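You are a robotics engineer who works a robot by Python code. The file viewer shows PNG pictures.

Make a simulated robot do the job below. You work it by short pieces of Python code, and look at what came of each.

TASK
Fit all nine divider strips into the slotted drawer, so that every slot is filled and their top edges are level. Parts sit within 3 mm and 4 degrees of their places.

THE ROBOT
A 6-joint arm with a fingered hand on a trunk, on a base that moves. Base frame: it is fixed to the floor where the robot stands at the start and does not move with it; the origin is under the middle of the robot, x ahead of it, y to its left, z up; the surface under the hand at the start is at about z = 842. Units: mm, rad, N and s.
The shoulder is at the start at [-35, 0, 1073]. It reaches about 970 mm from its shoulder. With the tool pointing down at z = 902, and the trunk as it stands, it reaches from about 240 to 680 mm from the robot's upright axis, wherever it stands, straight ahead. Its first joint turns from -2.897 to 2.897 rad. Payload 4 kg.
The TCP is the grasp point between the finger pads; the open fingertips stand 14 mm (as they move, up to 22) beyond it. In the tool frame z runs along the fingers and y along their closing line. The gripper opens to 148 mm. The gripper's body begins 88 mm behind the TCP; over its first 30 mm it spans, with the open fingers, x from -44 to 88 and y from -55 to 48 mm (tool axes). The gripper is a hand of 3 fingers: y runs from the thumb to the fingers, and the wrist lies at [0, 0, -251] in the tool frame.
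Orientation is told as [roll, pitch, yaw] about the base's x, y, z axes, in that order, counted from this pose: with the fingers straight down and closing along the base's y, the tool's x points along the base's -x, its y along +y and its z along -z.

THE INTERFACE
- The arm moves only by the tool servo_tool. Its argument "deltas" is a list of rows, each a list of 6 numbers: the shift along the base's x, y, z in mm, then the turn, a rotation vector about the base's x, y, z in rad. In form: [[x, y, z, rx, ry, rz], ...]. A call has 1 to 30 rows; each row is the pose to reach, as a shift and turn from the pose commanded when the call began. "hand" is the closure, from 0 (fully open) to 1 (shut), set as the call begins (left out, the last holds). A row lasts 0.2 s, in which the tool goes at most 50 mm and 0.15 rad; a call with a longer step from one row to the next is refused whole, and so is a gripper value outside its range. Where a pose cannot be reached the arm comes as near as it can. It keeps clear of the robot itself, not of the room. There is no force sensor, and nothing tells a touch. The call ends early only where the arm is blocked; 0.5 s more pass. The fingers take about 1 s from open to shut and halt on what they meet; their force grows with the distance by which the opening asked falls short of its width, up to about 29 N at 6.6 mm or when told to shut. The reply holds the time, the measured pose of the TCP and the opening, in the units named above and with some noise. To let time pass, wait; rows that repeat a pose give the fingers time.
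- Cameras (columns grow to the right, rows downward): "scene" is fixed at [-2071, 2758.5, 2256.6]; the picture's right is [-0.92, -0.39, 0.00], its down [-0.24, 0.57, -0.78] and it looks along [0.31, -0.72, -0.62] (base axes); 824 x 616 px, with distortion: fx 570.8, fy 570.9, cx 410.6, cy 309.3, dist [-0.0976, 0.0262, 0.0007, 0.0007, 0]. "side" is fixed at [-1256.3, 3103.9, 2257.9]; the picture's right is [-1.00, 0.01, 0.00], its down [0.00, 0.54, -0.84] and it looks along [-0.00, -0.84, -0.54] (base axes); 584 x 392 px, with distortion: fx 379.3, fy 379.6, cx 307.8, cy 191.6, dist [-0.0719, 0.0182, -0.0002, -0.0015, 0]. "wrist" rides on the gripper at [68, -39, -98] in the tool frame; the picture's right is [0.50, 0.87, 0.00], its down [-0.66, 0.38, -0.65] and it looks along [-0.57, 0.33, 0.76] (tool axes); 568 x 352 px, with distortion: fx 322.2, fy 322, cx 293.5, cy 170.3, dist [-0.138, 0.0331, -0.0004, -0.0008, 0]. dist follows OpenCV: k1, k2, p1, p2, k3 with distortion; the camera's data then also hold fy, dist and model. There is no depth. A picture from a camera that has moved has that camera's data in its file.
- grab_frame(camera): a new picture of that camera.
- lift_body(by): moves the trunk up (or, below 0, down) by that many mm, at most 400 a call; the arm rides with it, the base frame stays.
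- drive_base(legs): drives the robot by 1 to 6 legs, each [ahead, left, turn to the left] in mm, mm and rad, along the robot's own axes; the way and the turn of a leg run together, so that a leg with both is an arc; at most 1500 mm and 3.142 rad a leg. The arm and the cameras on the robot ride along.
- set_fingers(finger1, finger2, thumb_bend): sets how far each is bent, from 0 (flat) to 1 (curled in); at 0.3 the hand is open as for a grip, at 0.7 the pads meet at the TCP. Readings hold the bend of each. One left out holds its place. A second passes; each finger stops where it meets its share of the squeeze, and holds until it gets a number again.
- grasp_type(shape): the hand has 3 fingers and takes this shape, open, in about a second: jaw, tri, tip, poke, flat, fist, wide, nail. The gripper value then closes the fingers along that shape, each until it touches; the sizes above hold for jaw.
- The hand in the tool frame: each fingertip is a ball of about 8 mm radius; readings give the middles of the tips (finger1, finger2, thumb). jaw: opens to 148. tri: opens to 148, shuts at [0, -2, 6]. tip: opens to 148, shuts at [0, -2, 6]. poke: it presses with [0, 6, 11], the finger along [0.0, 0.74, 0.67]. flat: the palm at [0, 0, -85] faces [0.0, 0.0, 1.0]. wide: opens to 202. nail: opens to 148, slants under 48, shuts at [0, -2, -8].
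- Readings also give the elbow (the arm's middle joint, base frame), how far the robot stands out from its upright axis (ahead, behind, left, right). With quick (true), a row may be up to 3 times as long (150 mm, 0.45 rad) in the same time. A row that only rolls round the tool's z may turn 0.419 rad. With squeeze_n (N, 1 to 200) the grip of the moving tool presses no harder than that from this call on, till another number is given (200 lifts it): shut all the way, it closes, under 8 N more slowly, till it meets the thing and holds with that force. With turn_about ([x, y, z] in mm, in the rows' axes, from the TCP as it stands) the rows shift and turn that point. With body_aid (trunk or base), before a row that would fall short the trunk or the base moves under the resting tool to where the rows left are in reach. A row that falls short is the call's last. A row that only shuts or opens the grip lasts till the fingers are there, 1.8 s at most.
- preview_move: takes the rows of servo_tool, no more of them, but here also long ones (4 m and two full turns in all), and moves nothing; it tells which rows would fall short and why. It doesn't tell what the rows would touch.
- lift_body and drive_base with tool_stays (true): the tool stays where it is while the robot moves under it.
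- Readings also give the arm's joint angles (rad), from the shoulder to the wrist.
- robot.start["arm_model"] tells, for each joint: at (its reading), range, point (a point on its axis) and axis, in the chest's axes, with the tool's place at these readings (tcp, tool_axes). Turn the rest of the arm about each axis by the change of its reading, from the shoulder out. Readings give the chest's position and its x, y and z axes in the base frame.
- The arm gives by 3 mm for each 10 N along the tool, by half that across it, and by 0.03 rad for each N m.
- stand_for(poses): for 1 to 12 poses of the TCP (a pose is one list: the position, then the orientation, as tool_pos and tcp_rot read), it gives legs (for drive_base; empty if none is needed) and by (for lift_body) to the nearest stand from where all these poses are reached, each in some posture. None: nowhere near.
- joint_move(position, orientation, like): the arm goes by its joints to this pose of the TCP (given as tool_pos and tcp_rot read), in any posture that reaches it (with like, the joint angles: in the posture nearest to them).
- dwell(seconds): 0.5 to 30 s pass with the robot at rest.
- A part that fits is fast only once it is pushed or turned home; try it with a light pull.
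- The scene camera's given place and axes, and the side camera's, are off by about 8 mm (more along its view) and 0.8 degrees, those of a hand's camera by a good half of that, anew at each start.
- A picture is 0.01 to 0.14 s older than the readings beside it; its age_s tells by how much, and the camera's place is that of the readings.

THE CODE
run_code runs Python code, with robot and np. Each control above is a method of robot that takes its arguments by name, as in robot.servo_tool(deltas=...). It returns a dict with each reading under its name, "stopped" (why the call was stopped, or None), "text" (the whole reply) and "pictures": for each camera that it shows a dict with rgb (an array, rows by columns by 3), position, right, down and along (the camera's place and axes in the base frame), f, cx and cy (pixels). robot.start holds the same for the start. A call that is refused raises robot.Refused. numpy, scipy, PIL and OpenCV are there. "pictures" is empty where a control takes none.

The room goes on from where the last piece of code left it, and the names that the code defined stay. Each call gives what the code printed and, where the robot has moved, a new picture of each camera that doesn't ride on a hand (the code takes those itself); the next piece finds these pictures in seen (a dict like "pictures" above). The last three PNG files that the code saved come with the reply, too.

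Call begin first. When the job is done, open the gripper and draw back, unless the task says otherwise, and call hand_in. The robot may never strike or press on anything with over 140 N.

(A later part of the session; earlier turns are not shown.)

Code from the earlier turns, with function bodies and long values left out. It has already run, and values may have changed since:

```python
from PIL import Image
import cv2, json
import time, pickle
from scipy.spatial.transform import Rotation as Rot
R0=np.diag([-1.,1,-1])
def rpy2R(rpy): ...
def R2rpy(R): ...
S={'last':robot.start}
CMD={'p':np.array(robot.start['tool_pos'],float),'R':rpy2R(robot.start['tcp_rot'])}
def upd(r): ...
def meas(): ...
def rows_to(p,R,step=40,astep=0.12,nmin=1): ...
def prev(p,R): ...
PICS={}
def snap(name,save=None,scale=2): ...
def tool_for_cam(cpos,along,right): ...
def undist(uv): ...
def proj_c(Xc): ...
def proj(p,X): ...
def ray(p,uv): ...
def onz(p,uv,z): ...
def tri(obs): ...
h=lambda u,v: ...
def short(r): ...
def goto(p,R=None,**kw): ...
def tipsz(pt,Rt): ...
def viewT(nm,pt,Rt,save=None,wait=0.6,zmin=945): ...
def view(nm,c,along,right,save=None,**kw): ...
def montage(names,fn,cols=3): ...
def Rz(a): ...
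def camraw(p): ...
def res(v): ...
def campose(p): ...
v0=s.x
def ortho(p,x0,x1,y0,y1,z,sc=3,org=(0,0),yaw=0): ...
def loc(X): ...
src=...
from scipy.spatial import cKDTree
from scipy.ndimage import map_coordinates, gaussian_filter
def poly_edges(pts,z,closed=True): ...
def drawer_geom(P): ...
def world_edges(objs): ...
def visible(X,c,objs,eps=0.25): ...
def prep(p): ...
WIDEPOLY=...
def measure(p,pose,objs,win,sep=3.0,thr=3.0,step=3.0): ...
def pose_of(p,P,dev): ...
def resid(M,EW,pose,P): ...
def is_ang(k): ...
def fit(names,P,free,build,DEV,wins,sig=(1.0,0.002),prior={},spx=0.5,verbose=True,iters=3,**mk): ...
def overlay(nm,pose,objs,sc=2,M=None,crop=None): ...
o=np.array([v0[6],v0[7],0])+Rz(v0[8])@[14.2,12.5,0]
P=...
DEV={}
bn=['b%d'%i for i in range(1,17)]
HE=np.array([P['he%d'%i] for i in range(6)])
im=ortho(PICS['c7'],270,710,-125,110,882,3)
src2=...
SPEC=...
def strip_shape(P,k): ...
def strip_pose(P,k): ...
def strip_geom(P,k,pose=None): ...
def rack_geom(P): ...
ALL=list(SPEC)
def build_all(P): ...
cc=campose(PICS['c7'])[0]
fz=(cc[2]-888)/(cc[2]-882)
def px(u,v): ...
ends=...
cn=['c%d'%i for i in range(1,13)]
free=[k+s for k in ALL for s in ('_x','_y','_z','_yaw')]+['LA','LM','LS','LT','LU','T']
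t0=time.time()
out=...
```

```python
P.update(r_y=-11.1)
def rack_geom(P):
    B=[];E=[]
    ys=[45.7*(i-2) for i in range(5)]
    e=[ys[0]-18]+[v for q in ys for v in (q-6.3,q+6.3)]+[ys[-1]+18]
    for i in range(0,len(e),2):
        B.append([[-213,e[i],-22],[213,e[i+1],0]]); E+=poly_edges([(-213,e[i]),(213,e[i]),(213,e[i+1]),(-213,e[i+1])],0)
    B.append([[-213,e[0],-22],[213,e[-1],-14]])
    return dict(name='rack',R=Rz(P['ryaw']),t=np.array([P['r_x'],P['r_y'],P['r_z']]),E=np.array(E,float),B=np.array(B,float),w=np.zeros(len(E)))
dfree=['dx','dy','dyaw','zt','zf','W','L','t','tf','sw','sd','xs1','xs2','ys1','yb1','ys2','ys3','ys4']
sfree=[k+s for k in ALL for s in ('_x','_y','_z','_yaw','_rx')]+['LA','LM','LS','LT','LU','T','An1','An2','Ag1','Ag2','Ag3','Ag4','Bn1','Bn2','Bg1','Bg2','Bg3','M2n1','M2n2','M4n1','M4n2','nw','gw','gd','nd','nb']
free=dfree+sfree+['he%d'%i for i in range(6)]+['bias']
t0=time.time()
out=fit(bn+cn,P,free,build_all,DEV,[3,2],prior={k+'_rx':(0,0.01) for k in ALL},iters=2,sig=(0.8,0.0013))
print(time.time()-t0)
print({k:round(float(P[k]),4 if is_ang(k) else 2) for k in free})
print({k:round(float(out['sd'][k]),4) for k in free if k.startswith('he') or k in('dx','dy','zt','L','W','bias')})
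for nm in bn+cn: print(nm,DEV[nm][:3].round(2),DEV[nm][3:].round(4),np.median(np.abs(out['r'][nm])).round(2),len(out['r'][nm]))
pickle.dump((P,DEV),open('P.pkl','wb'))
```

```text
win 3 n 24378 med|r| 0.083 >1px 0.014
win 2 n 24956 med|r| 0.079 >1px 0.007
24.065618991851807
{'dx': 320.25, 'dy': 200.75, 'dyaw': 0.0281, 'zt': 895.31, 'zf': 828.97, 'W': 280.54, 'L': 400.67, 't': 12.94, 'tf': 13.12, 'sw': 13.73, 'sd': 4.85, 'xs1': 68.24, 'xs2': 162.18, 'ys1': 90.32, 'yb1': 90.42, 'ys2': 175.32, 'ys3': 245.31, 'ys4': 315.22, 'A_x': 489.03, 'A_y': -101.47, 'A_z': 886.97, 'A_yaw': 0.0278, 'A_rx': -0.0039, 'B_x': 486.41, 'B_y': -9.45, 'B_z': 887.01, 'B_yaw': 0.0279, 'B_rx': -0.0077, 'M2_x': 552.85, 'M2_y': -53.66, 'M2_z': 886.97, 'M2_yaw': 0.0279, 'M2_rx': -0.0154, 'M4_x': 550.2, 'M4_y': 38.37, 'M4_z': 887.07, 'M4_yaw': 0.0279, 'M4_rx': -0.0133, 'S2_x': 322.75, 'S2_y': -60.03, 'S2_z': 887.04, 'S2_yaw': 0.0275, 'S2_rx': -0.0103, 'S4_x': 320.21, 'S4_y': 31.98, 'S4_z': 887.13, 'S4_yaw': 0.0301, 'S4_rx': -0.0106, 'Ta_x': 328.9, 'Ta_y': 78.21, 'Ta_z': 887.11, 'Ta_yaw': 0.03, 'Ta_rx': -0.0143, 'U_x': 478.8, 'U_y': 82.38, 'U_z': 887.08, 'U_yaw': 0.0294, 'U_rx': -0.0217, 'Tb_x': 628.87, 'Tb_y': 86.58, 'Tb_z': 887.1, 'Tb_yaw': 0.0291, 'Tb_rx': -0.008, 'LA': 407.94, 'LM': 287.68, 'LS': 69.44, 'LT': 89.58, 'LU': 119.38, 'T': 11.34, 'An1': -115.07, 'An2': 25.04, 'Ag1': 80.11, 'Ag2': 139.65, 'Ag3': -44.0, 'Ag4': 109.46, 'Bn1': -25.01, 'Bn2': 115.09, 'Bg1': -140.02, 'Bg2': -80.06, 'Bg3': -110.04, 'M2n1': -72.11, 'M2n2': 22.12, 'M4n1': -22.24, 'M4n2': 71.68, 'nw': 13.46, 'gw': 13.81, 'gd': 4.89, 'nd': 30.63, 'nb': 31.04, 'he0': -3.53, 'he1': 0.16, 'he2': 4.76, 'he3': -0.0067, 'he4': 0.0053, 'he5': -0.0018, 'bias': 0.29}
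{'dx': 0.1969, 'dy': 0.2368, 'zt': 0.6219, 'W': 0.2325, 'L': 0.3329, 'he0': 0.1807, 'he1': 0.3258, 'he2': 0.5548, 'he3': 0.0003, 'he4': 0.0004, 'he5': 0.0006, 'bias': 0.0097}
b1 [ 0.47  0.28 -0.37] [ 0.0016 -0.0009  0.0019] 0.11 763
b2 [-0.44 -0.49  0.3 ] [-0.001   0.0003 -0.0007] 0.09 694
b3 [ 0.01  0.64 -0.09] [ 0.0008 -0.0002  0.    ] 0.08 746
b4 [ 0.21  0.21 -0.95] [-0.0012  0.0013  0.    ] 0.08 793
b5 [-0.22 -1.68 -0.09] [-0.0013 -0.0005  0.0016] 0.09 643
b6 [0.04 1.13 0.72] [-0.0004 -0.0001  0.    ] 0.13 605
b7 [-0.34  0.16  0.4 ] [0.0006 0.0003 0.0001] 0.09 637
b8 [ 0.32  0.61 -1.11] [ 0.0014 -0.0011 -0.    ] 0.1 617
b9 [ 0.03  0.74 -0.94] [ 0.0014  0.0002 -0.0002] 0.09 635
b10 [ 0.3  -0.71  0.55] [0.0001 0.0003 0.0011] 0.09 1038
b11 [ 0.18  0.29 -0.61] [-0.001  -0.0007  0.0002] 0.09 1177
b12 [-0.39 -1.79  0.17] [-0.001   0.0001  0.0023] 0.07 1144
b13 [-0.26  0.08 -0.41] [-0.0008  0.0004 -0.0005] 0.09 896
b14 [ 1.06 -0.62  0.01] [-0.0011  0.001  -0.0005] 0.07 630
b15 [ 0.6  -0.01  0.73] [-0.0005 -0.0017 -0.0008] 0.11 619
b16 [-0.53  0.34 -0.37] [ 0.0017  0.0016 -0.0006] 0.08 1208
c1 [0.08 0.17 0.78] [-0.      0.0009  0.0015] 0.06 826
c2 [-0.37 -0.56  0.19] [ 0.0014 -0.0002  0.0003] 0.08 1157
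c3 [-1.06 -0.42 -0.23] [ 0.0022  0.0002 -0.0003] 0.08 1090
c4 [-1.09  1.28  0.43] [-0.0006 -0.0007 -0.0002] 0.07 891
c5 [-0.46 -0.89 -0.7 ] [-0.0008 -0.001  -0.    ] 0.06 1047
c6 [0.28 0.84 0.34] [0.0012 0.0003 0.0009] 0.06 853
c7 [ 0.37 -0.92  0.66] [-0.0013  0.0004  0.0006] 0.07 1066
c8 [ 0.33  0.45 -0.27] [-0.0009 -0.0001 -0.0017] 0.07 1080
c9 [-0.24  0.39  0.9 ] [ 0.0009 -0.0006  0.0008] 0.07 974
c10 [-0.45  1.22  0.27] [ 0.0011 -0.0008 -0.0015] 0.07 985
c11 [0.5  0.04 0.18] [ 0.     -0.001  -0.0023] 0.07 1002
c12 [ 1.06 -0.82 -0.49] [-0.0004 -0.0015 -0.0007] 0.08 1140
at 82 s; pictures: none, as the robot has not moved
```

```python
HE=np.array([P['he%d'%i] for i in range(6)])
# nominal mount from all readings
A=[(p['tool_R'].T@(camraw(p)[0]-p['tool_pos']),p['tool_R'].T@camraw(p)[1]) for k,p in PICS.items() if k[0] in 'abc']
PTC0=np.mean([a[0] for a in A],0); RTC0=Rot.from_matrix([a[1] for a in A]).mean().as_matrix()
PTC1=PTC0+RTC0@HE[:3]; RTC1=RTC0@Rot.from_rotvec(HE[3:]).as_matrix()
print(PTC0,PTC1)
def tool_from_cam(c,Rc):
    Rt=Rc@RTC1.T; return c-Rt@PTC1,Rt
D=[]
for nm in bn+cn:
    p=PICS[nm]; pt,Rt=tool_from_cam(*pose_of(p,P,DEV[nm])); pr,Rr=tool_from_cam(*pose_of(p,P,np.zeros(6)))
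    rv=lambda a,b:Rot.from_matrix(a@b.T).as_rotvec()*1000
    D.append(np.r_[p['tool_pos']-pt,rv(p['tool_R'],Rt),pr-pt,rv(Rr,Rt),p['cmd_p']-pt,rv(p['cmd_R'],Rt)])
D=np.array(D); print(D.std(0).round(2).reshape(3,6)); print(D.mean(0).round(2).reshape(3,6)); print(D[:,12:].round(1))
goto([450,100,1060],[0,0,0],quiet=True)
upd(robot.grasp_type(shape='jaw'))
ims=[]
for hv in (0.5,0.7,0.8,0.87,1.0):
    r=upd(robot.servo_tool(deltas=[[0]*6]*3,hand=hv)); print(hv,r['width'],r['bend'],r['fingertips']); snap('h%s'%hv)
montage(['h%s'%hv for hv in (0.5,0.7,0.8,0.87,1.0)],'m.png')
```

```text
[ 68.26997473 -39.23903421 -97.74800523] [ 63.70378063 -40.68153448 -94.24585736]
[[0.65 0.69 0.5  1.27 1.28 1.06]
 [0.52 0.79 0.55 1.08 0.8  1.04]
 [0.74 0.98 0.76 2.02 2.54 1.66]]
[[ 0.69 -0.05  0.05 -0.23 -0.02 -0.18]
 [-0.   -0.   -0.   -0.07  0.13 -0.06]
 [ 0.55  1.13 -0.32  0.75  0.62  0.43]]
[[ 0.7  0.2 -0.5  1.7  1.6  0.8]
 [ 0.7  0.3 -0.7  0.8  2.5  0.6]
 [ 0.8  0.4 -2.3  1.4  3.  -0.5]
 [ 0.9  1.2 -0.6  4.   0.7  0.3]
 [ 0.5  1.3  0.7  3.2  1.1  0.3]
 [ 0.3  1.9  0.8  3.8 -0.2  0.3]
 [ 0.5  1.2 -0.7  1.6 -1.9  2.8]
 [ 1.5  2.8  0.4  2.3 -2.1  2.8]
 [-0.4  1.3 -0.8  0.9 -1.5 -1.3]
 [ 1.6  1.1 -0.6 -0.6 -3.6  0.6]
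 [ 2.4  1.3 -1.  -0.5 -3.7  0.4]
 [-0.   1.8 -1.2  0.6 -2.   1.4]
 [ 1.   0.3 -0.   0.   2.6  1.1]
 [ 0.3 -1.2  0.1  0.3  4.4  0.6]
 [-0.1  0.8 -0.3 -4.  -0.8  1.9]
 [-0.3 -0.1  0.4 -2.7 -0.7 -0.3]
 [ 1.2 -0.2  0.1 -4.1  0.5  0.9]
 [ 0.9  2.2 -0.6 -0.6  1.4  5.2]
 [ 0.4  1.8  0.2  2.8 -4.1  1.9]
 [ 0.5  0.4 -0.6  1.  -2.8  2.6]
 [ 0.2  0.6 -0.9 -1.1  0.9 -1.2]
 [ 0.9  2.4  1.3 -0.9  2.1 -0.7]
 [-0.   1.4 -0.2  2.5  3.7 -2.3]
 [-1.6  0.2 -0.2  1.6  3.7 -1.9]
 [ 1.3  2.2  0.2  2.6  3.1 -1.8]
 [ 0.7  1.6 -0.2  2.3  3.4 -1.9]
 [ 0.1  3.4  0.1  1.5  1.8  0.1]
 [ 0.6  1.1 -1.9  0.7  4.3 -0.3]]
0.5 72.6 [0.5, 0.5, 0.5] [[39.3, 21.7, 5.7], [-37.8, 22.0, 6.1], [0.0, -44.2, 5.6]]
0.7 43.3 [0.58, 0.58, 0.58] [[26.4, 14.5, 6.0], [-25.5, 15.1, 6.0], [0.3, -30.4, 6.0]]
0.8 30.1 [0.63, 0.62, 0.62] [[18.1, 10.7, 4.9], [-18.8, 11.3, 5.7], [-0.2, -22.8, 4.2]]
0.87 18.7 [0.65, 0.65, 0.65] [[15.4, 8.9, 6.1], [-14.8, 9.1, 5.6], [0.2, -16.9, 5.6]]
1.0 0.1 [0.71, 0.71, 0.7] [[5.2, 2.8, 5.1], [-5.3, 4.7, 5.7], [0.9, -5.5, 5.3]]
at 94 s; pictures: scene, side, m.png
```

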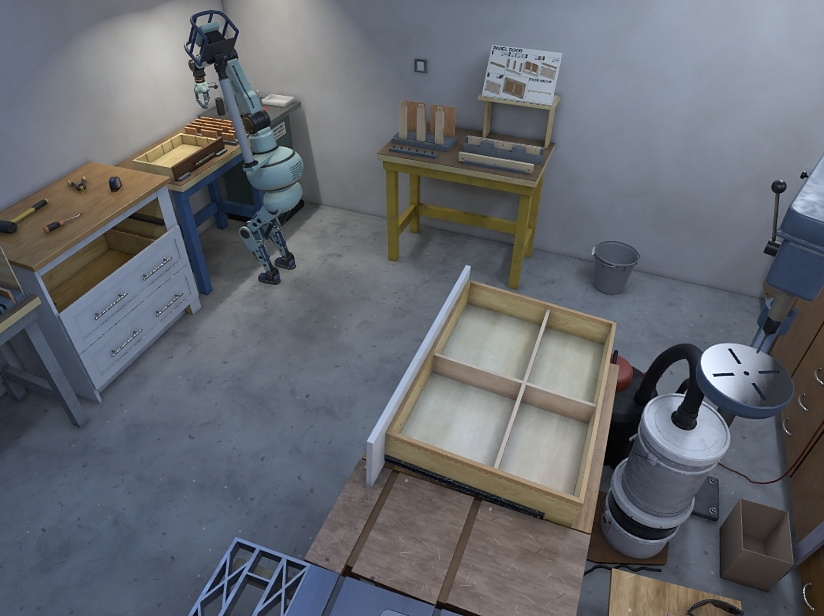

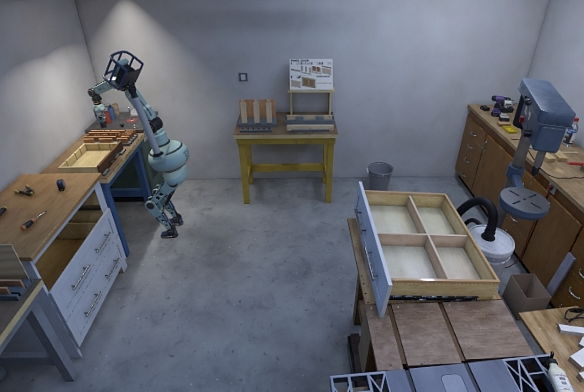

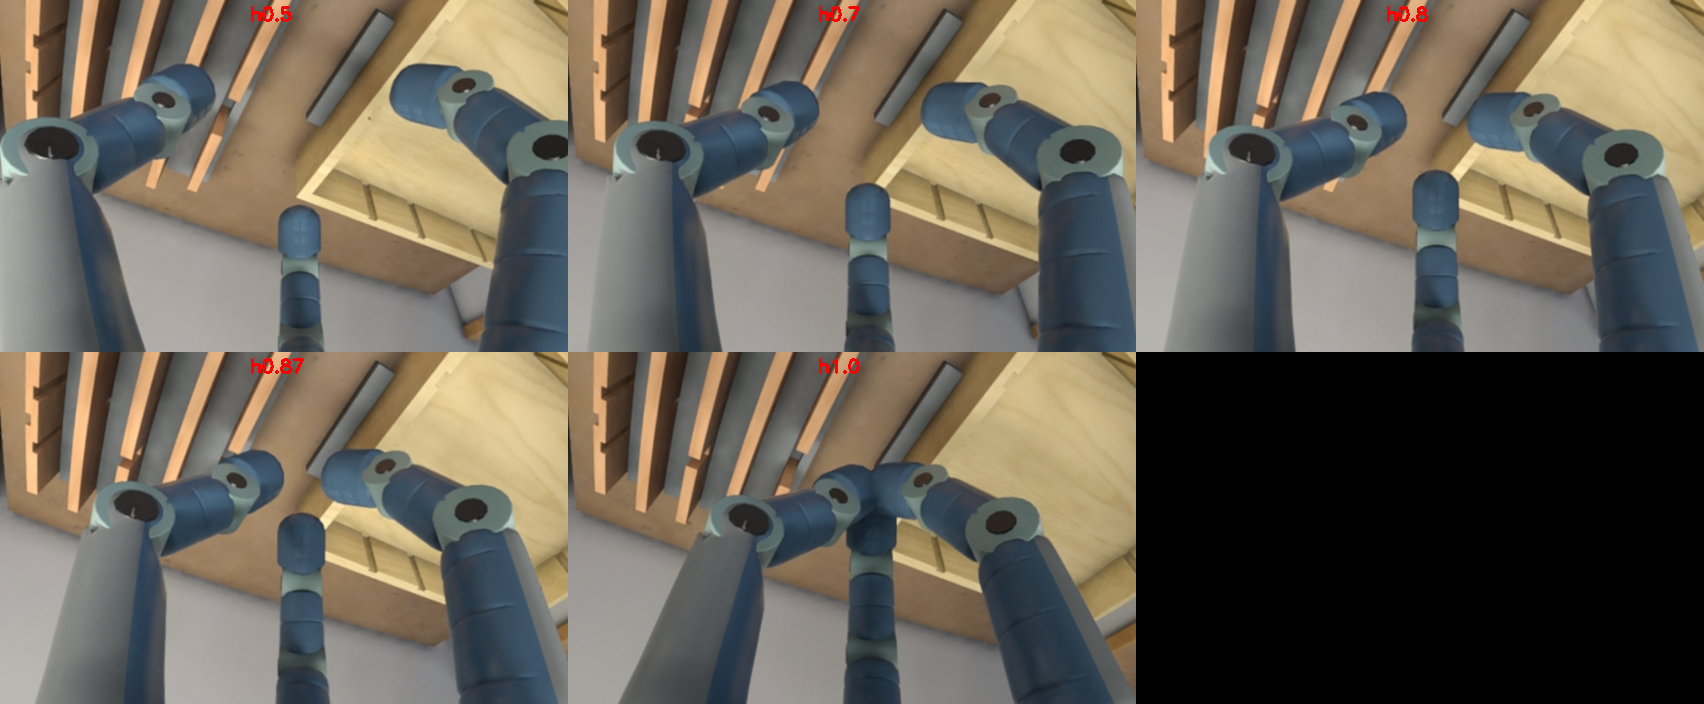

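```python
def ray_tool(uv):
    n=undist(uv)[0]; d=RTC1@np.r_[n,1]; return PTC1,d
def proj_tool(X): return proj_c((np.array(X,float)-PTC1)@RTC1)
for nm,pts in [('h0.5',[(164,101),(52,146)]),('h0.7',[(200,113),(64,146)]),('h0.8',[(221,122),(115,149)]),('h0.87',[(236,128),(137,152)])]:
    for q in pts:
        c,d=ray_tool(q); print(nm,[(c+d*(x-c[0])/d[0]).round(1) for x in (7,9,11)])
im=cv2.resize(PICS['h0.87']['rgb'],None,fx=3,fy=3,interpolation=cv2.INTER_CUBIC)
for f in [[15.0,8.7,6],[-15,8.7,6],[0,-17.3,6]]:
    u=(proj_tool(f)+.5)*3; dist=np.linalg.norm(np.array(f)-PTC1)
    cv2.circle(im,tuple(u.round().astype(int).tolist()),int(8/dist*322*3),(255,0,0),1)
Image.fromarray(im[150:900,300:1500]).save('z.png')
for sh in ('tip','tri','nail','jaw'):
    upd(robot.grasp_type(shape=sh))
    r=upd(robot.servo_tool(deltas=[[0]*6]*3,hand=0.85)); print(sh,r['width'],r['bend'],r['fingertips']); snap('s'+sh)
montage(['stip','stri','snail','sjaw'],'m.png',2)
```

```text
h0.5 [array([  7. , -50.2, -13.6]), array([  9. , -49.9, -16.4]), array([ 11. , -49.5, -19.3])]
h0.5 [array([  7. , -65. , -44.6]), array([  9. , -64.1, -46.4]), array([ 11. , -63.3, -48.1])]
h0.7 [array([  7. , -39.6, -11.7]), array([  9. , -39.6, -14.6]), array([ 11. , -39.7, -17.5])]
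h0.7 [array([  7. , -63.1, -43.4]), array([  9. , -62.3, -45.2]), array([ 11. , -61.5, -47. ])]
h0.8 [array([  7. , -32.8, -11.4]), array([  9. , -33.1, -14.3]), array([ 11. , -33.4, -17.3])]
h0.8 [array([  7. , -54. , -38.6]), array([  9. , -53.5, -40.6]), array([ 11. , -53. , -42.5])]
h0.87 [array([  7. , -27.9, -11. ]), array([  9. , -28.3, -14. ]), array([ 11. , -28.8, -16.9])]
h0.87 [array([  7. , -49.5, -36.8]), array([  9. , -49.1, -38.9]), array([ 11. , -48.8, -40.9])]
tip 21.0 [0.65, 0.64, 0.64] [[16.6, 8.0, 5.8], [-16.1, 9.0, 6.2], [0.3, -19.3, 6.0]]
tri 22.1 [0.64, 0.64, 0.64] [[16.1, 9.0, 6.3], [-16.3, 9.0, 5.6], [0.0, -18.6, 6.2]]
nail 22.1 [0.7, 0.7, 0.57] [[15.6, 10.2, -7.7], [-16.1, 9.0, -8.6], [0.1, -19.2, -7.5]]
jaw 22.7 [0.64, 0.64, 0.63] [[16.2, 8.5, 6.3], [-15.9, 10.0, 6.5], [0.4, -18.5, 6.1]]
at 109 s; pictures: scene, side, z.png, m.png
```

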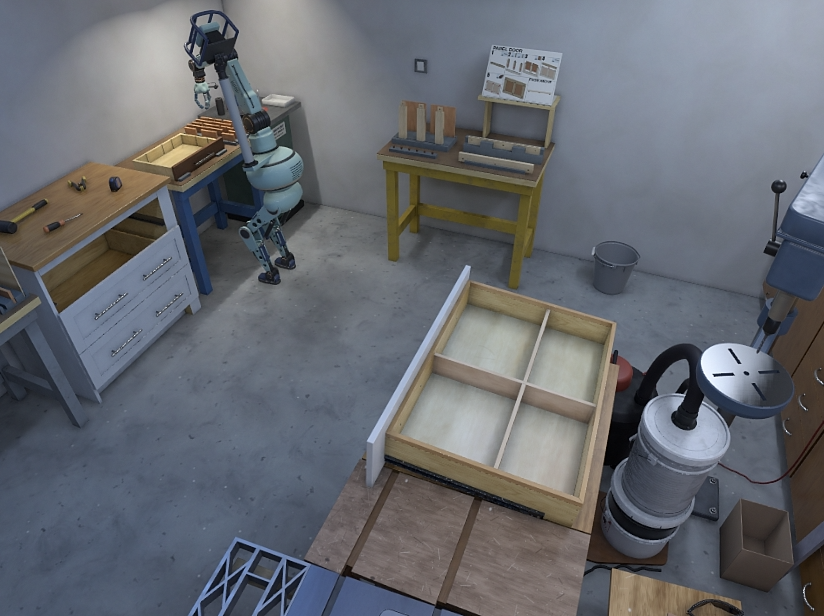

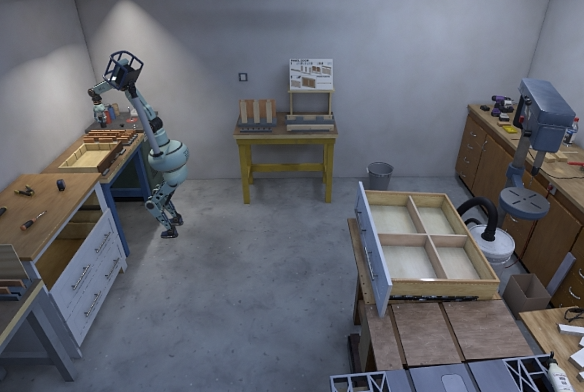

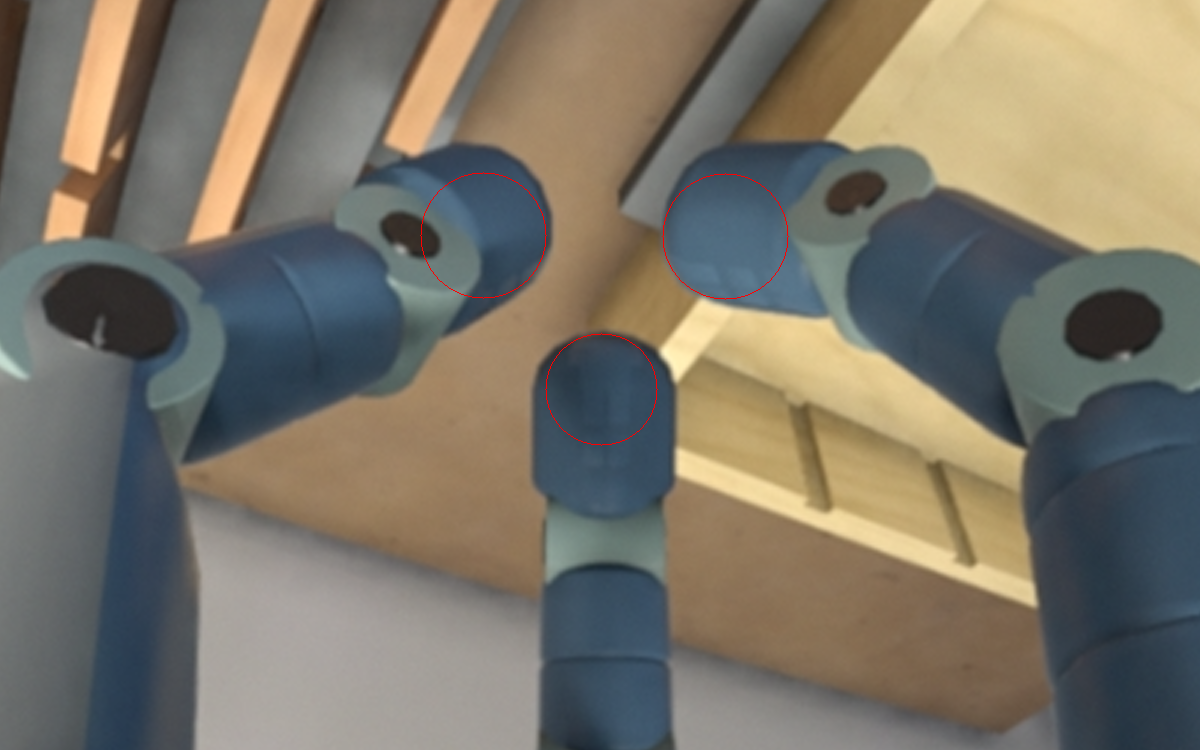

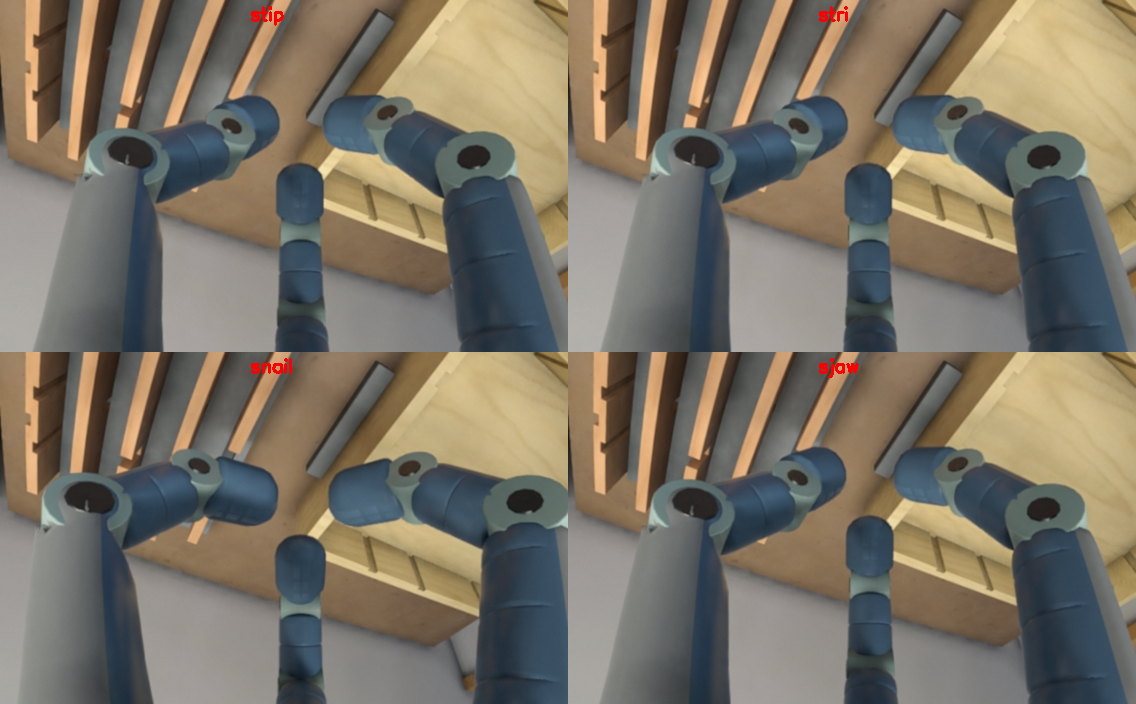

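```python
src3=r'''
def mkmask(polys,d):
    m=np.zeros((352,568),np.uint8)
    for pl in polys: cv2.fillPoly(m,[np.array(pl,np.int32)],1)
    return cv2.dilate(m,cv2.getStructuringElement(cv2.MORPH_ELLIPSE,(2*d+1,2*d+1)))>0
SHUTPOLY=[[(35,352),(80,180),(78,150),(95,128),(130,125),(160,133),(205,115),(215,100),(250,93),(275,105),(281,130),(268,155),(248,168),(232,185),(165,205),(165,352)],
[(274,352),(274,185),(285,165),(303,160),(320,170),(328,190),(327,352)],
[(323,115),(340,95),(375,92),(405,95),(420,108),(465,128),(500,135),(518,160),(518,178),(530,190),(568,340),(568,352),(456,352),(440,200),(400,182),(375,160),(340,152),(325,138)]]
def finger_mask(p):
    near=mkmask(SHUTPOLY,26); core=cv2.erode(mkmask(SHUTPOLY,0).astype(np.uint8),np.ones((17,17),np.uint8))>0
    rgb=cv2.GaussianBlur(p['rgb'],(0,0),0.8).astype(float)
    nonwood=(rgb[...,0]-rgb[...,2])<0.10*(rgb[...,0]+rgb[...,2])
    m=((nonwood&near)|core).astype(np.uint8)
    m=cv2.morphologyEx(m,cv2.MORPH_CLOSE,np.ones((5,5),np.uint8))
    m2=np.zeros_like(m); cs,_=cv2.findContours(m,cv2.RETR_CCOMP,cv2.CHAIN_APPROX_SIMPLE)
    for c in cs:
        if cv2.contourArea(c)<1500: cv2.drawContours(m2,[c],-1,1,-1)
    return cv2.dilate(m|m2,cv2.getStructuringElement(cv2.MORPH_ELLIPSE,(9,9)))>0
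def set_strip(P,k,t,R):
    yaw=np.arctan2(R[1,0],R[0,0]); rv=Rot.from_matrix(Rz(-yaw)@R).as_rotvec(); yaw+=rv[2]; rv=Rot.from_matrix(Rz(-yaw)@R).as_rotvec()
    P.update({k+'_x':t[0],k+'_y':t[1],k+'_z':t[2],k+'_yaw':yaw,k+'_rx':rv[0],k+'_ry':rv[1]})
HELD={'k':None,'t':None,'R':None}
CNT=[0]
def sixof(k): return [k+s for s in ('_x','_y','_z','_yaw','_rx','_ry')]
def tool_of(nm): return tool_from_cam(*pose_of(PICS[nm],P,DEV[nm]))
def take(wait=0.5,wide=False):
    if wait: upd(robot.dwell(seconds=wait))
    CNT[0]+=1; nm='p%d'%CNT[0]; p=snap(nm); p['tips']=S['last']['fingertips']
    r=robot.grab_frame(camera='wrist')['pictures']['wrist']
    p['rgb']=((p['rgb'].astype(np.uint16)+r['rgb']+1)//2).astype(np.uint8)
    p['mask']=mkmask(WIDEPOLY,0) if wide else finger_mask(p)
    # start from the mean of the camera's and the tool's reading
    pr,Rr=tool_from_cam(*pose_of(p,P,np.zeros(6)))
    rv=Rot.from_matrix(p['tool_R']@Rr.T).as_rotvec()/2
    DEV[nm]=np.r_[(p['tool_pos']-[.6,0,0]-pr)/2,rv]
    return nm
def look(wait=0.5,wins=(4,2.5,1.5),extra=[],prior={},nm=None,wide=False,verbose=True,hs=(1.5,0.02)):
    if nm is None: nm=take(wait,wide)
    k=HELD['k']; free=list(extra); pr=dict(prior)
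    if k:
        pt,Rt=tool_of(nm); set_strip(P,k,pt+Rt@HELD['t'],Rt@HELD['R']); free+=sixof(k)
        for q in sixof(k): pr.setdefault(q,hs[1] if is_ang(q) else hs[0])
    out=fit([nm],P,free,build_all,DEV,wins,sig=(0.7,0.0012),prior=pr,verbose=False,iters=2,step=2.0)
    pt,Rt=tool_of(nm); r=out['r'][nm]
    L=dict(nm=nm,p=pt,R=Rt,out=out)
    if verbose: print(nm,'tool',pt.round(2),R2rpy(Rt).round(4),'dev',DEV[nm][:3].round(1),(DEV[nm][3:]*1e3).round(1),'n',len(r),'med %.2f bad %.2f'%(np.median(np.abs(r)),(np.abs(r)>.7).mean()))
    if k:
        t,R=strip_pose(P,k); th=Rt.T@(t-pt); Rh=Rt.T@R
        if verbose: print('   in hand',th.round(2),'chg',(th-HELD['t']).round(2),(Rot.from_matrix(Rh@HELD['R'].T).as_rotvec()*1e3).round(1),'sd',np.array([out['sd'][q]*(1e3 if is_ang(q) else 1) for q in sixof(k)]).round(2))
        HELD['t'],HELD['R']=th,Rh
    S['L']=L
    return L
def show(L=None,fn='o.png',sc=2,crop=None):
    L=L or S['L']; nm=L['nm']
    im=overlay(nm,pose_of(PICS[nm],P,DEV[nm]),build_all(P),sc,L['out']['M'][nm],crop); Image.fromarray(im).save(fn)
def correct(L,p,R,**kw):
    return goto(CMD['p']+(p-L['p']),R@L['R'].T@CMD['R'],quiet=True,**kw)
def grip_pose(k,gx,flip=False,depth=14,oy=4.4):
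    t,R=strip_pose(P,k); yaw=P[k+'_yaw']-(np.pi if flip else 0); Rt=rpy2R([0,0,yaw])
    return t+Rz(P[k+'_yaw'])@[gx,0,0]+Rt@[0,oy,depth-6],Rt
'''
open('fitlib3.py','w').write(src3); exec(src3)
upd(robot.servo_tool(deltas=[[0]*6]*2,hand=0.8))
gp,gR=grip_pose('A',-6)
print(gp,prev(gp,gR))
goto(gp+[0,0,120],gR,quiet=True); goto(gp+[0,0,35],gR,hold=1,step=30)
L=look(); print('err',L['p']-gp-[0,0,35]); show()
```

```text
[482.91095186 -97.24134506 878.97282957] every row is in reach
fingertips at the last pose, as now bent (base frame): [[463.0, -87.0, 874.0], [503.0, -86.0, 874.0], [484.0, -120.0, 874.0]]
at [482.6 -98.3 915.7] [-0.004  0.002  0.026] err [-0.3 -1.1  1.7] [-0.004  0.002 -0.002] w 29.8
p1 tool [481.84 -98.81 915.52] [-0.0044  0.0007  0.0268] dev [ 1.3 -0.7 -0.3] [ 1.   0.6 -0.9] n 755 med 0.10 bad 0.02
err [-1.06724306 -1.56438954  1.54258107]
at 114 s; pictures: scene, side, o.png
```

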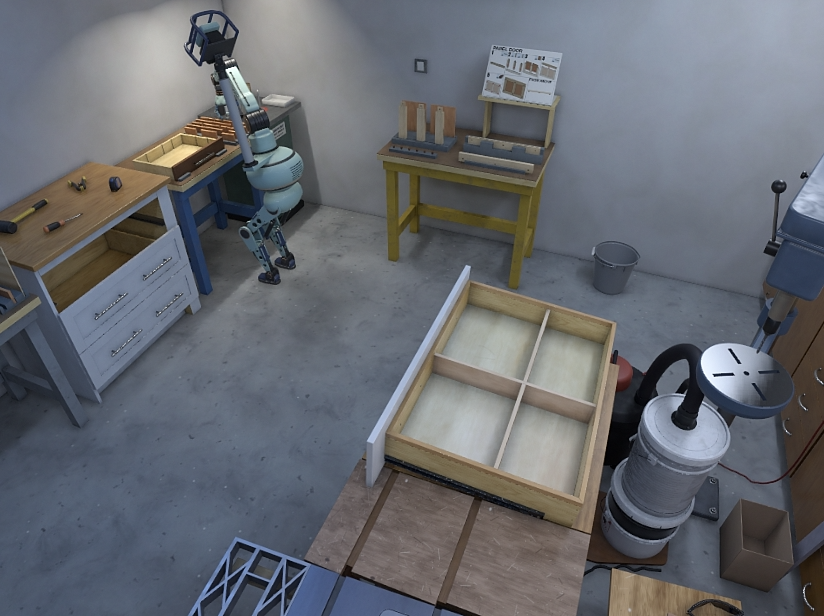

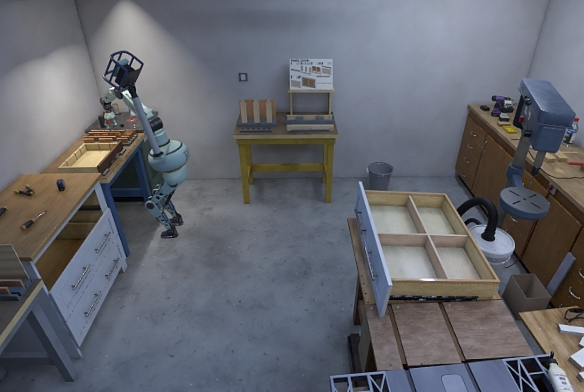

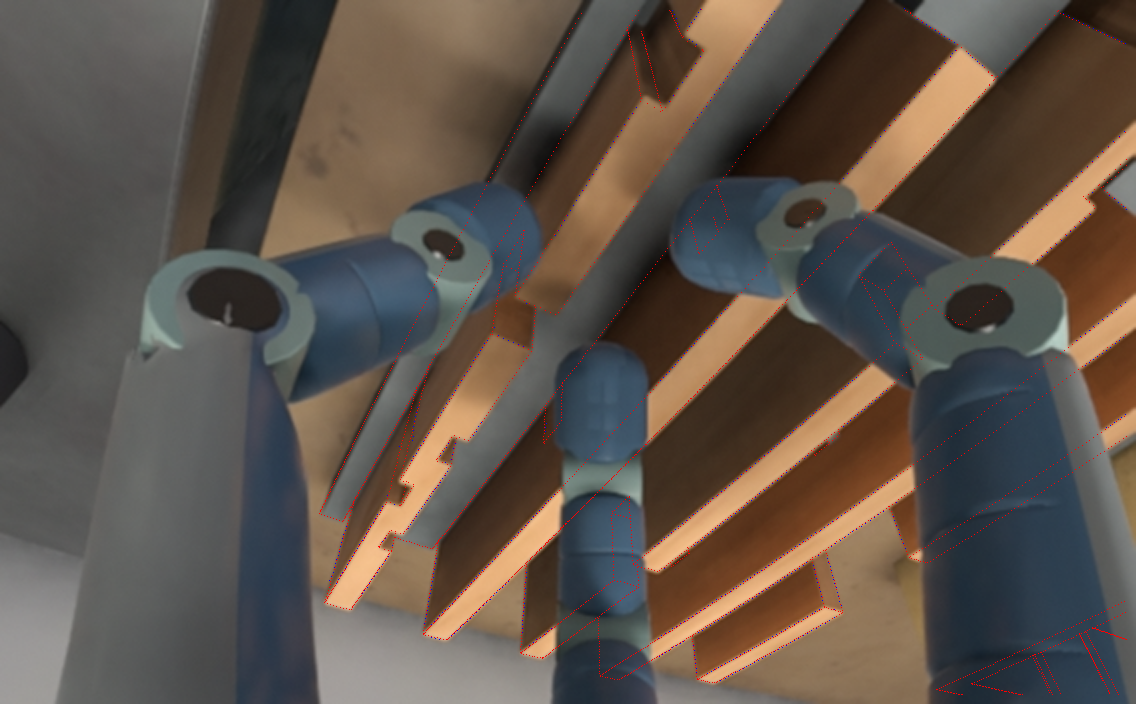

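```python
P['Ag3']=-45
L=look(nm='p1',extra=['Ag3'],wins=(6,4,2,1.5)); print(P['Ag3'])
correct(L,gp+[0,0,35]+gR@[0,0.6,0],gR,hold=1)
L=look(); print('err',L['p']-gp-[0,0,35])
correct(L,gp+gR@[0,0.3,0],gR,step=9,hold=1)
L=look(); print('err',L['p']-gp); show()
```

```text
p1 tool [481.83 -98.81 915.52] [-0.0044  0.0006  0.0268] dev [ 1.3 -0.7 -0.3] [ 1.   0.6 -0.9] n 770 med 0.11 bad 0.02
-44.82948795091505
p2 tool [483.3  -97.01 913.53] [0.0037 0.0036 0.0267] dev [-0.3  0.  -1.3] [-0.6  1.   0.2] n 778 med 0.10 bad 0.02
err [ 0.38989729  0.22800557 -0.43954576]
p3 tool [483.22 -97.   877.79] [-0.0009 -0.0086  0.0261] dev [ 0.2 -0.  -1. ] [ 0.9 -1.7  0.5] n 786 med 0.20 bad 0.07
err [ 0.31022943  0.24261651 -1.18583991]
at 116 s; pictures: scene, side, o.png
```

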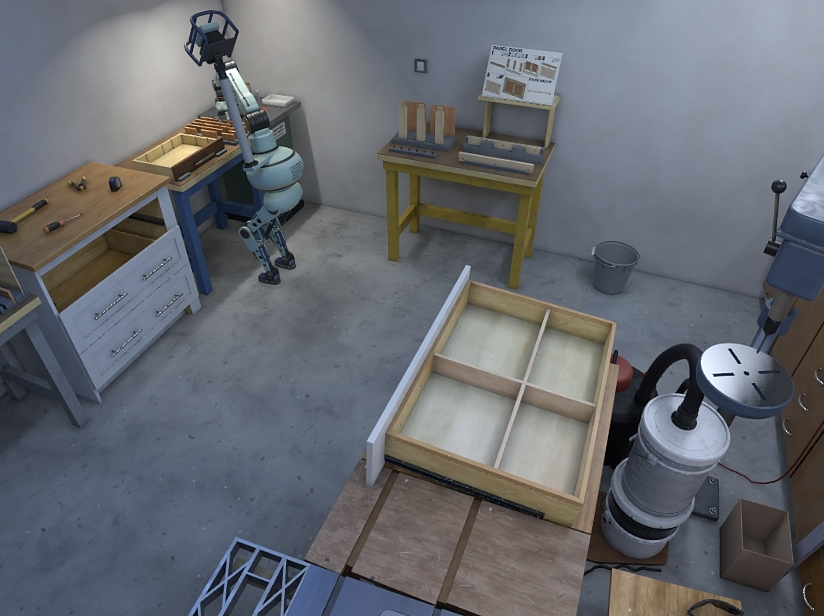

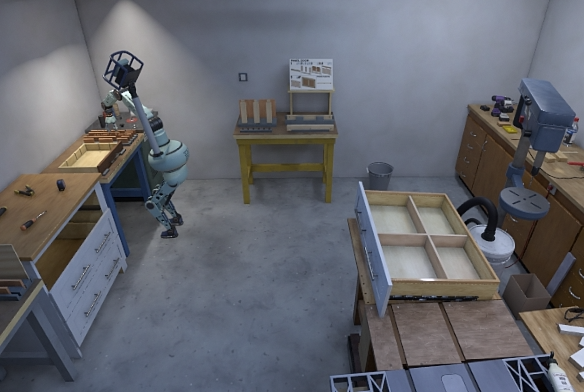

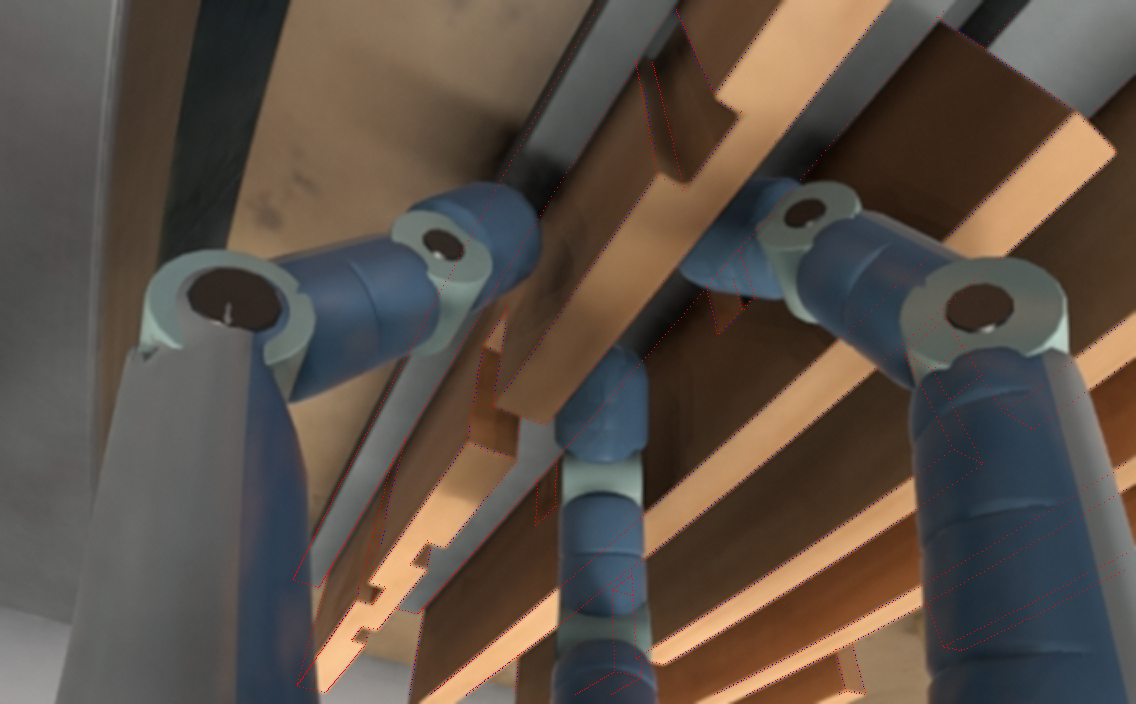

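```python
def grab(k,**kw):
    r=upd(robot.servo_tool(deltas=[[0]*6]*4,hand=1.0,**kw)); print('w',r['width'],r['bend'],r['fingertips'])
    nm=take(); pt,Rt=tool_of(nm); t,R=strip_pose(P,k)
    HELD.update(k=k,t=Rt.T@(t-pt),R=Rt.T@R)
    return look(nm=nm,wins=(6,4,2.5,1.5))
L=grab('A'); print([round(P[q],4) for q in sixof('A')]); show(fn='o1.png')
goto(CMD['p']+[0,0,25],step=6,quiet=True)
L=look(); print([round(P[q],4) for q in sixof('A')]); print(S['last']['width'],S['last']['fingertips'])
show()
```

```text
w 14.3 [0.71, 0.72, 0.64] [[6.7, 5.8, 2.3], [-3.4, 4.5, 3.9], [0.1, -17.1, 4.8]]
p4 tool [483.28 -97.06 877.31] [-0.0003 -0.0077  0.025 ] dev [-0.3  0.1 -0.8] [ 0.2 -0.8  0.2] n 770 med 0.21 bad 0.05
   in hand [ -5.33  -5.86 -10.43] chg [-0.14 -0.71 -1.05] [-14.5   7.1  -2.7] sd [0.12 0.14 0.23 1.4  5.05 3.  ]
[np.float64(488.6812), np.float64(-102.7871), np.float64(887.7855), np.float64(0.0312), np.float64(0.01), np.float64(0.0063)]
p5 tool [483.6  -96.98 902.27] [-0.0005 -0.0073  0.0269] dev [-0.1 -0.5  0.2] [ 1.7 -1.8  0.6] n 703 med 0.19 bad 0.05
   in hand [ -5.38  -6.16 -10.31] chg [-0.05 -0.3   0.12] [ 3.3  6.2 -5.4] sd [ 0.26  0.23  0.55  3.82  4.5  10.19]
[np.float64(489.0687), np.float64(-102.9899), np.float64(912.6159), np.float64(0.0384), np.float64(0.0066), np.float64(0.0129)]
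14.6 [[6.7, 5.8, 2.3], [-2.0, 6.3, 3.3], [0.1, -15.4, 5.2]]
at 120 s; pictures: scene, side, o1.png, o.png
```

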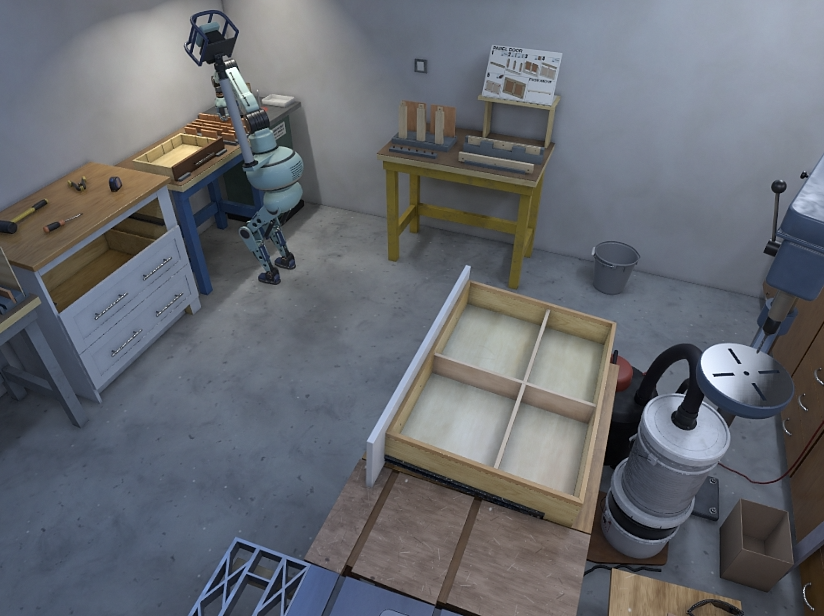

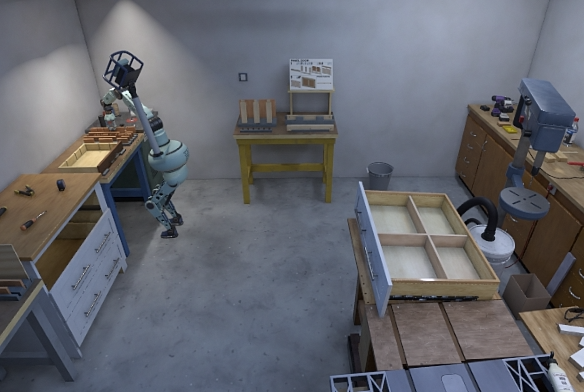

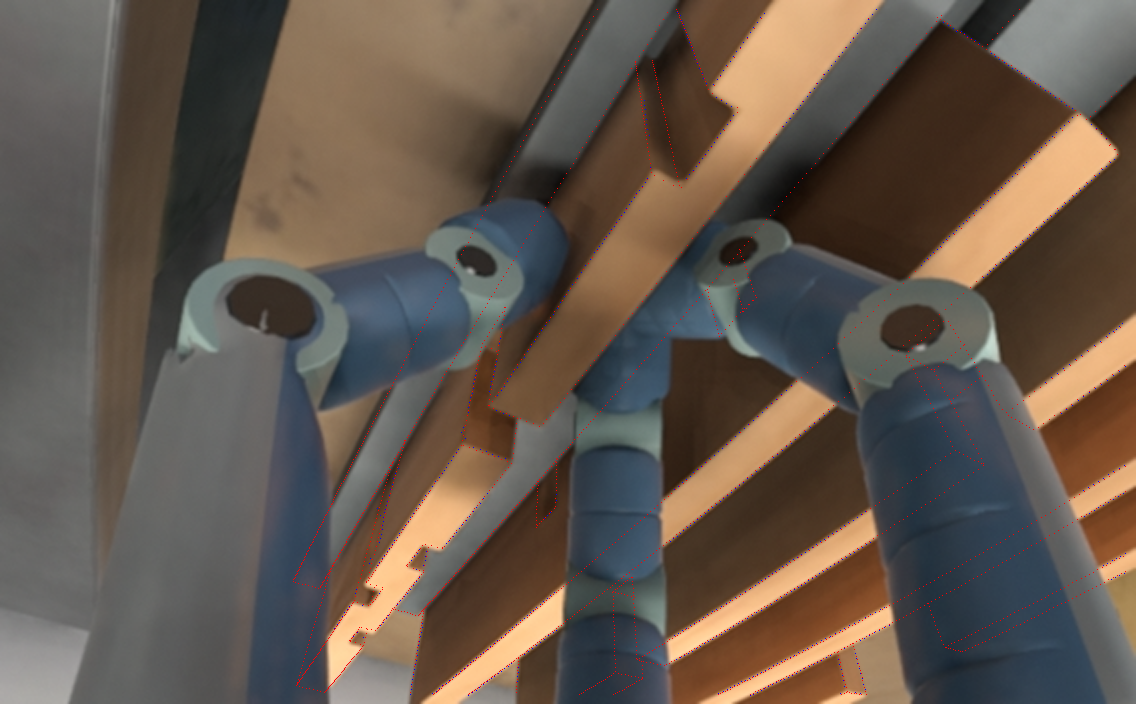

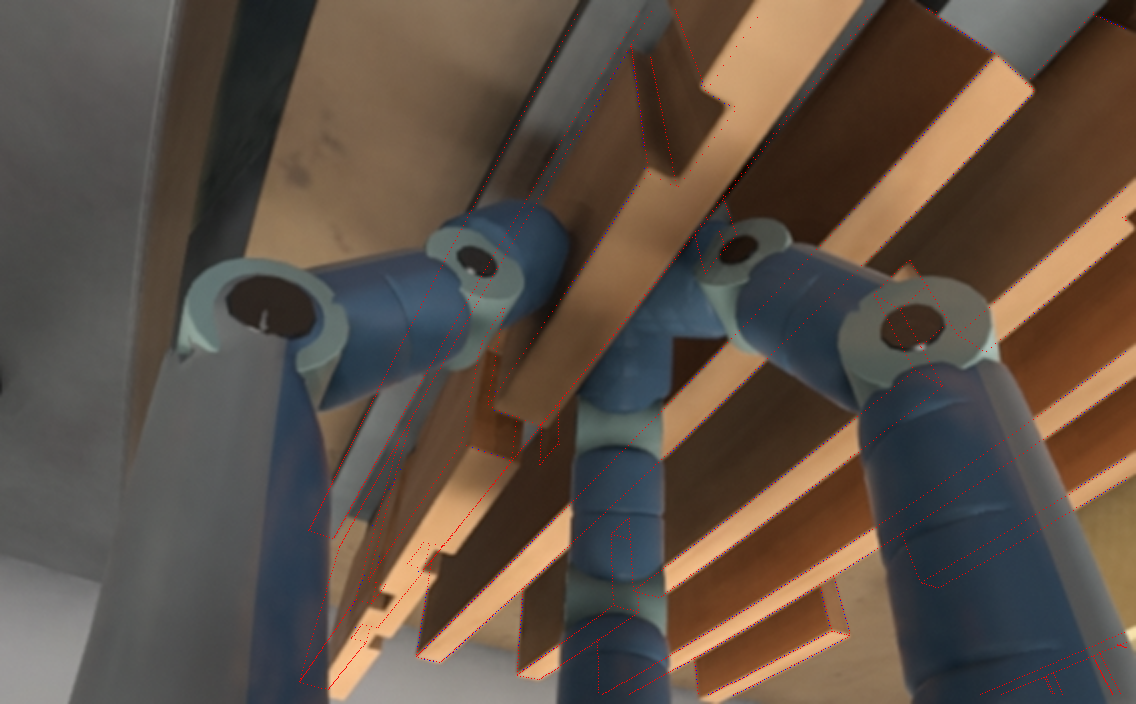

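```python
def held_search(nm,k,rots=(-0.06,-0.04,-0.02,0,0.02,0.04,0.06),axes=(2,),wins=(8,5,3,2,1.5)):
    best=None; t0,R0_=HELD['t'].copy(),HELD['R'].copy(); d0=DEV[nm].copy()
    for ax in axes:
      for a in rots:
        rv=np.zeros(3); rv[ax]=a; D=Rot.from_rotvec(rv).as_matrix(); piv=np.array([0,t0[1],6])
        HELD['t']=piv+D@(t0-piv); HELD['R']=D@R0_; DEV[nm]=d0.copy()
        L=look(nm=nm,wins=wins,verbose=False,hs=(3,0.05)); sc=held_score(L)
        if best is None or sc[0]>best[0][0]: best=(sc,HELD['t'].copy(),HELD['R'].copy(),DEV[nm].copy())
    print('best',best[0]); HELD['t'],HELD['R'],DEV[nm]=best[1:]
    return look(nm=nm,wins=(2,1.5))
def obj_sel(L,k):
    objs=build_all(P); i0=0
    for o in objs:
        if o['name']==k: break
        i0+=len(o['E'])
    M=L['out']['M'][L['nm']]; return (M['ei']>=i0)&(M['ei']<i0+len(o['E']))
def held_score(L,k=None):
    s=obj_sel(L,k or HELD['k']); r=np.abs(L['out']['r'][L['nm']][s]); return int((r<0.5).sum()),int(s.sum()),round(float(np.median(r)),2) if len(r) else None
def rel(): return (Rot.from_matrix(HELD['R']@R0).as_rotvec()*1e3).round(1)
L=held_search('p5','A'); print([round(float(P[q]),4) for q in sixof('A')]); show()
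for i in range(2):
    L=look(wait=1.0); print([round(float(P[q]),4) for q in sixof('A')],held_score(L))
```

```text
best (258, 312, 0.15)
p5 tool [483.6  -96.98 902.27] [-0.0005 -0.0073  0.0269] dev [-0.1 -0.5  0.2] [ 1.7 -1.8  0.6] n 917 med 0.17 bad 0.03
   in hand [ -4.27  -5.62 -11.12] chg [ 0.02 -0.    0.  ] [ 0.5  0.3 -0.1] sd [0.15 0.11 0.23 1.   3.49 2.23]
[487.9358, -102.4788, 913.4279, 0.0708, -0.0007, 0.0055]
p6 tool [483.59 -96.97 902.24] [-0.0005 -0.0073  0.0269] dev [ 0.  -0.5  0.3] [ 1.7 -1.9  0.6] n 917 med 0.17 bad 0.03
   in hand [ -4.24  -5.62 -11.14] chg [ 0.02 -0.01 -0.02] [ 1.1  0.3 -0.3] sd [0.15 0.11 0.23 1.02 3.62 2.29]
[487.9034, -102.4773, 913.4208, 0.071, -0.0018, 0.0058] (256, 310, 0.15)
p7 tool [483.59 -96.97 902.24] [-0.0005 -0.0073  0.0268] dev [ 0.  -0.5  0.3] [ 1.7 -1.9  0.5] n 918 med 0.17 bad 0.03
   in hand [ -4.25  -5.62 -11.14] chg [-0.  0.  0.] [-0.5 -0.  -0. ] sd [0.15 0.11 0.23 1.02 3.6  2.3 ]
[487.9092, -102.475, 913.411, 0.0711, -0.0013, 0.0057] (253, 311, 0.15)
at 122 s; pictures: scene, side, o.png
```

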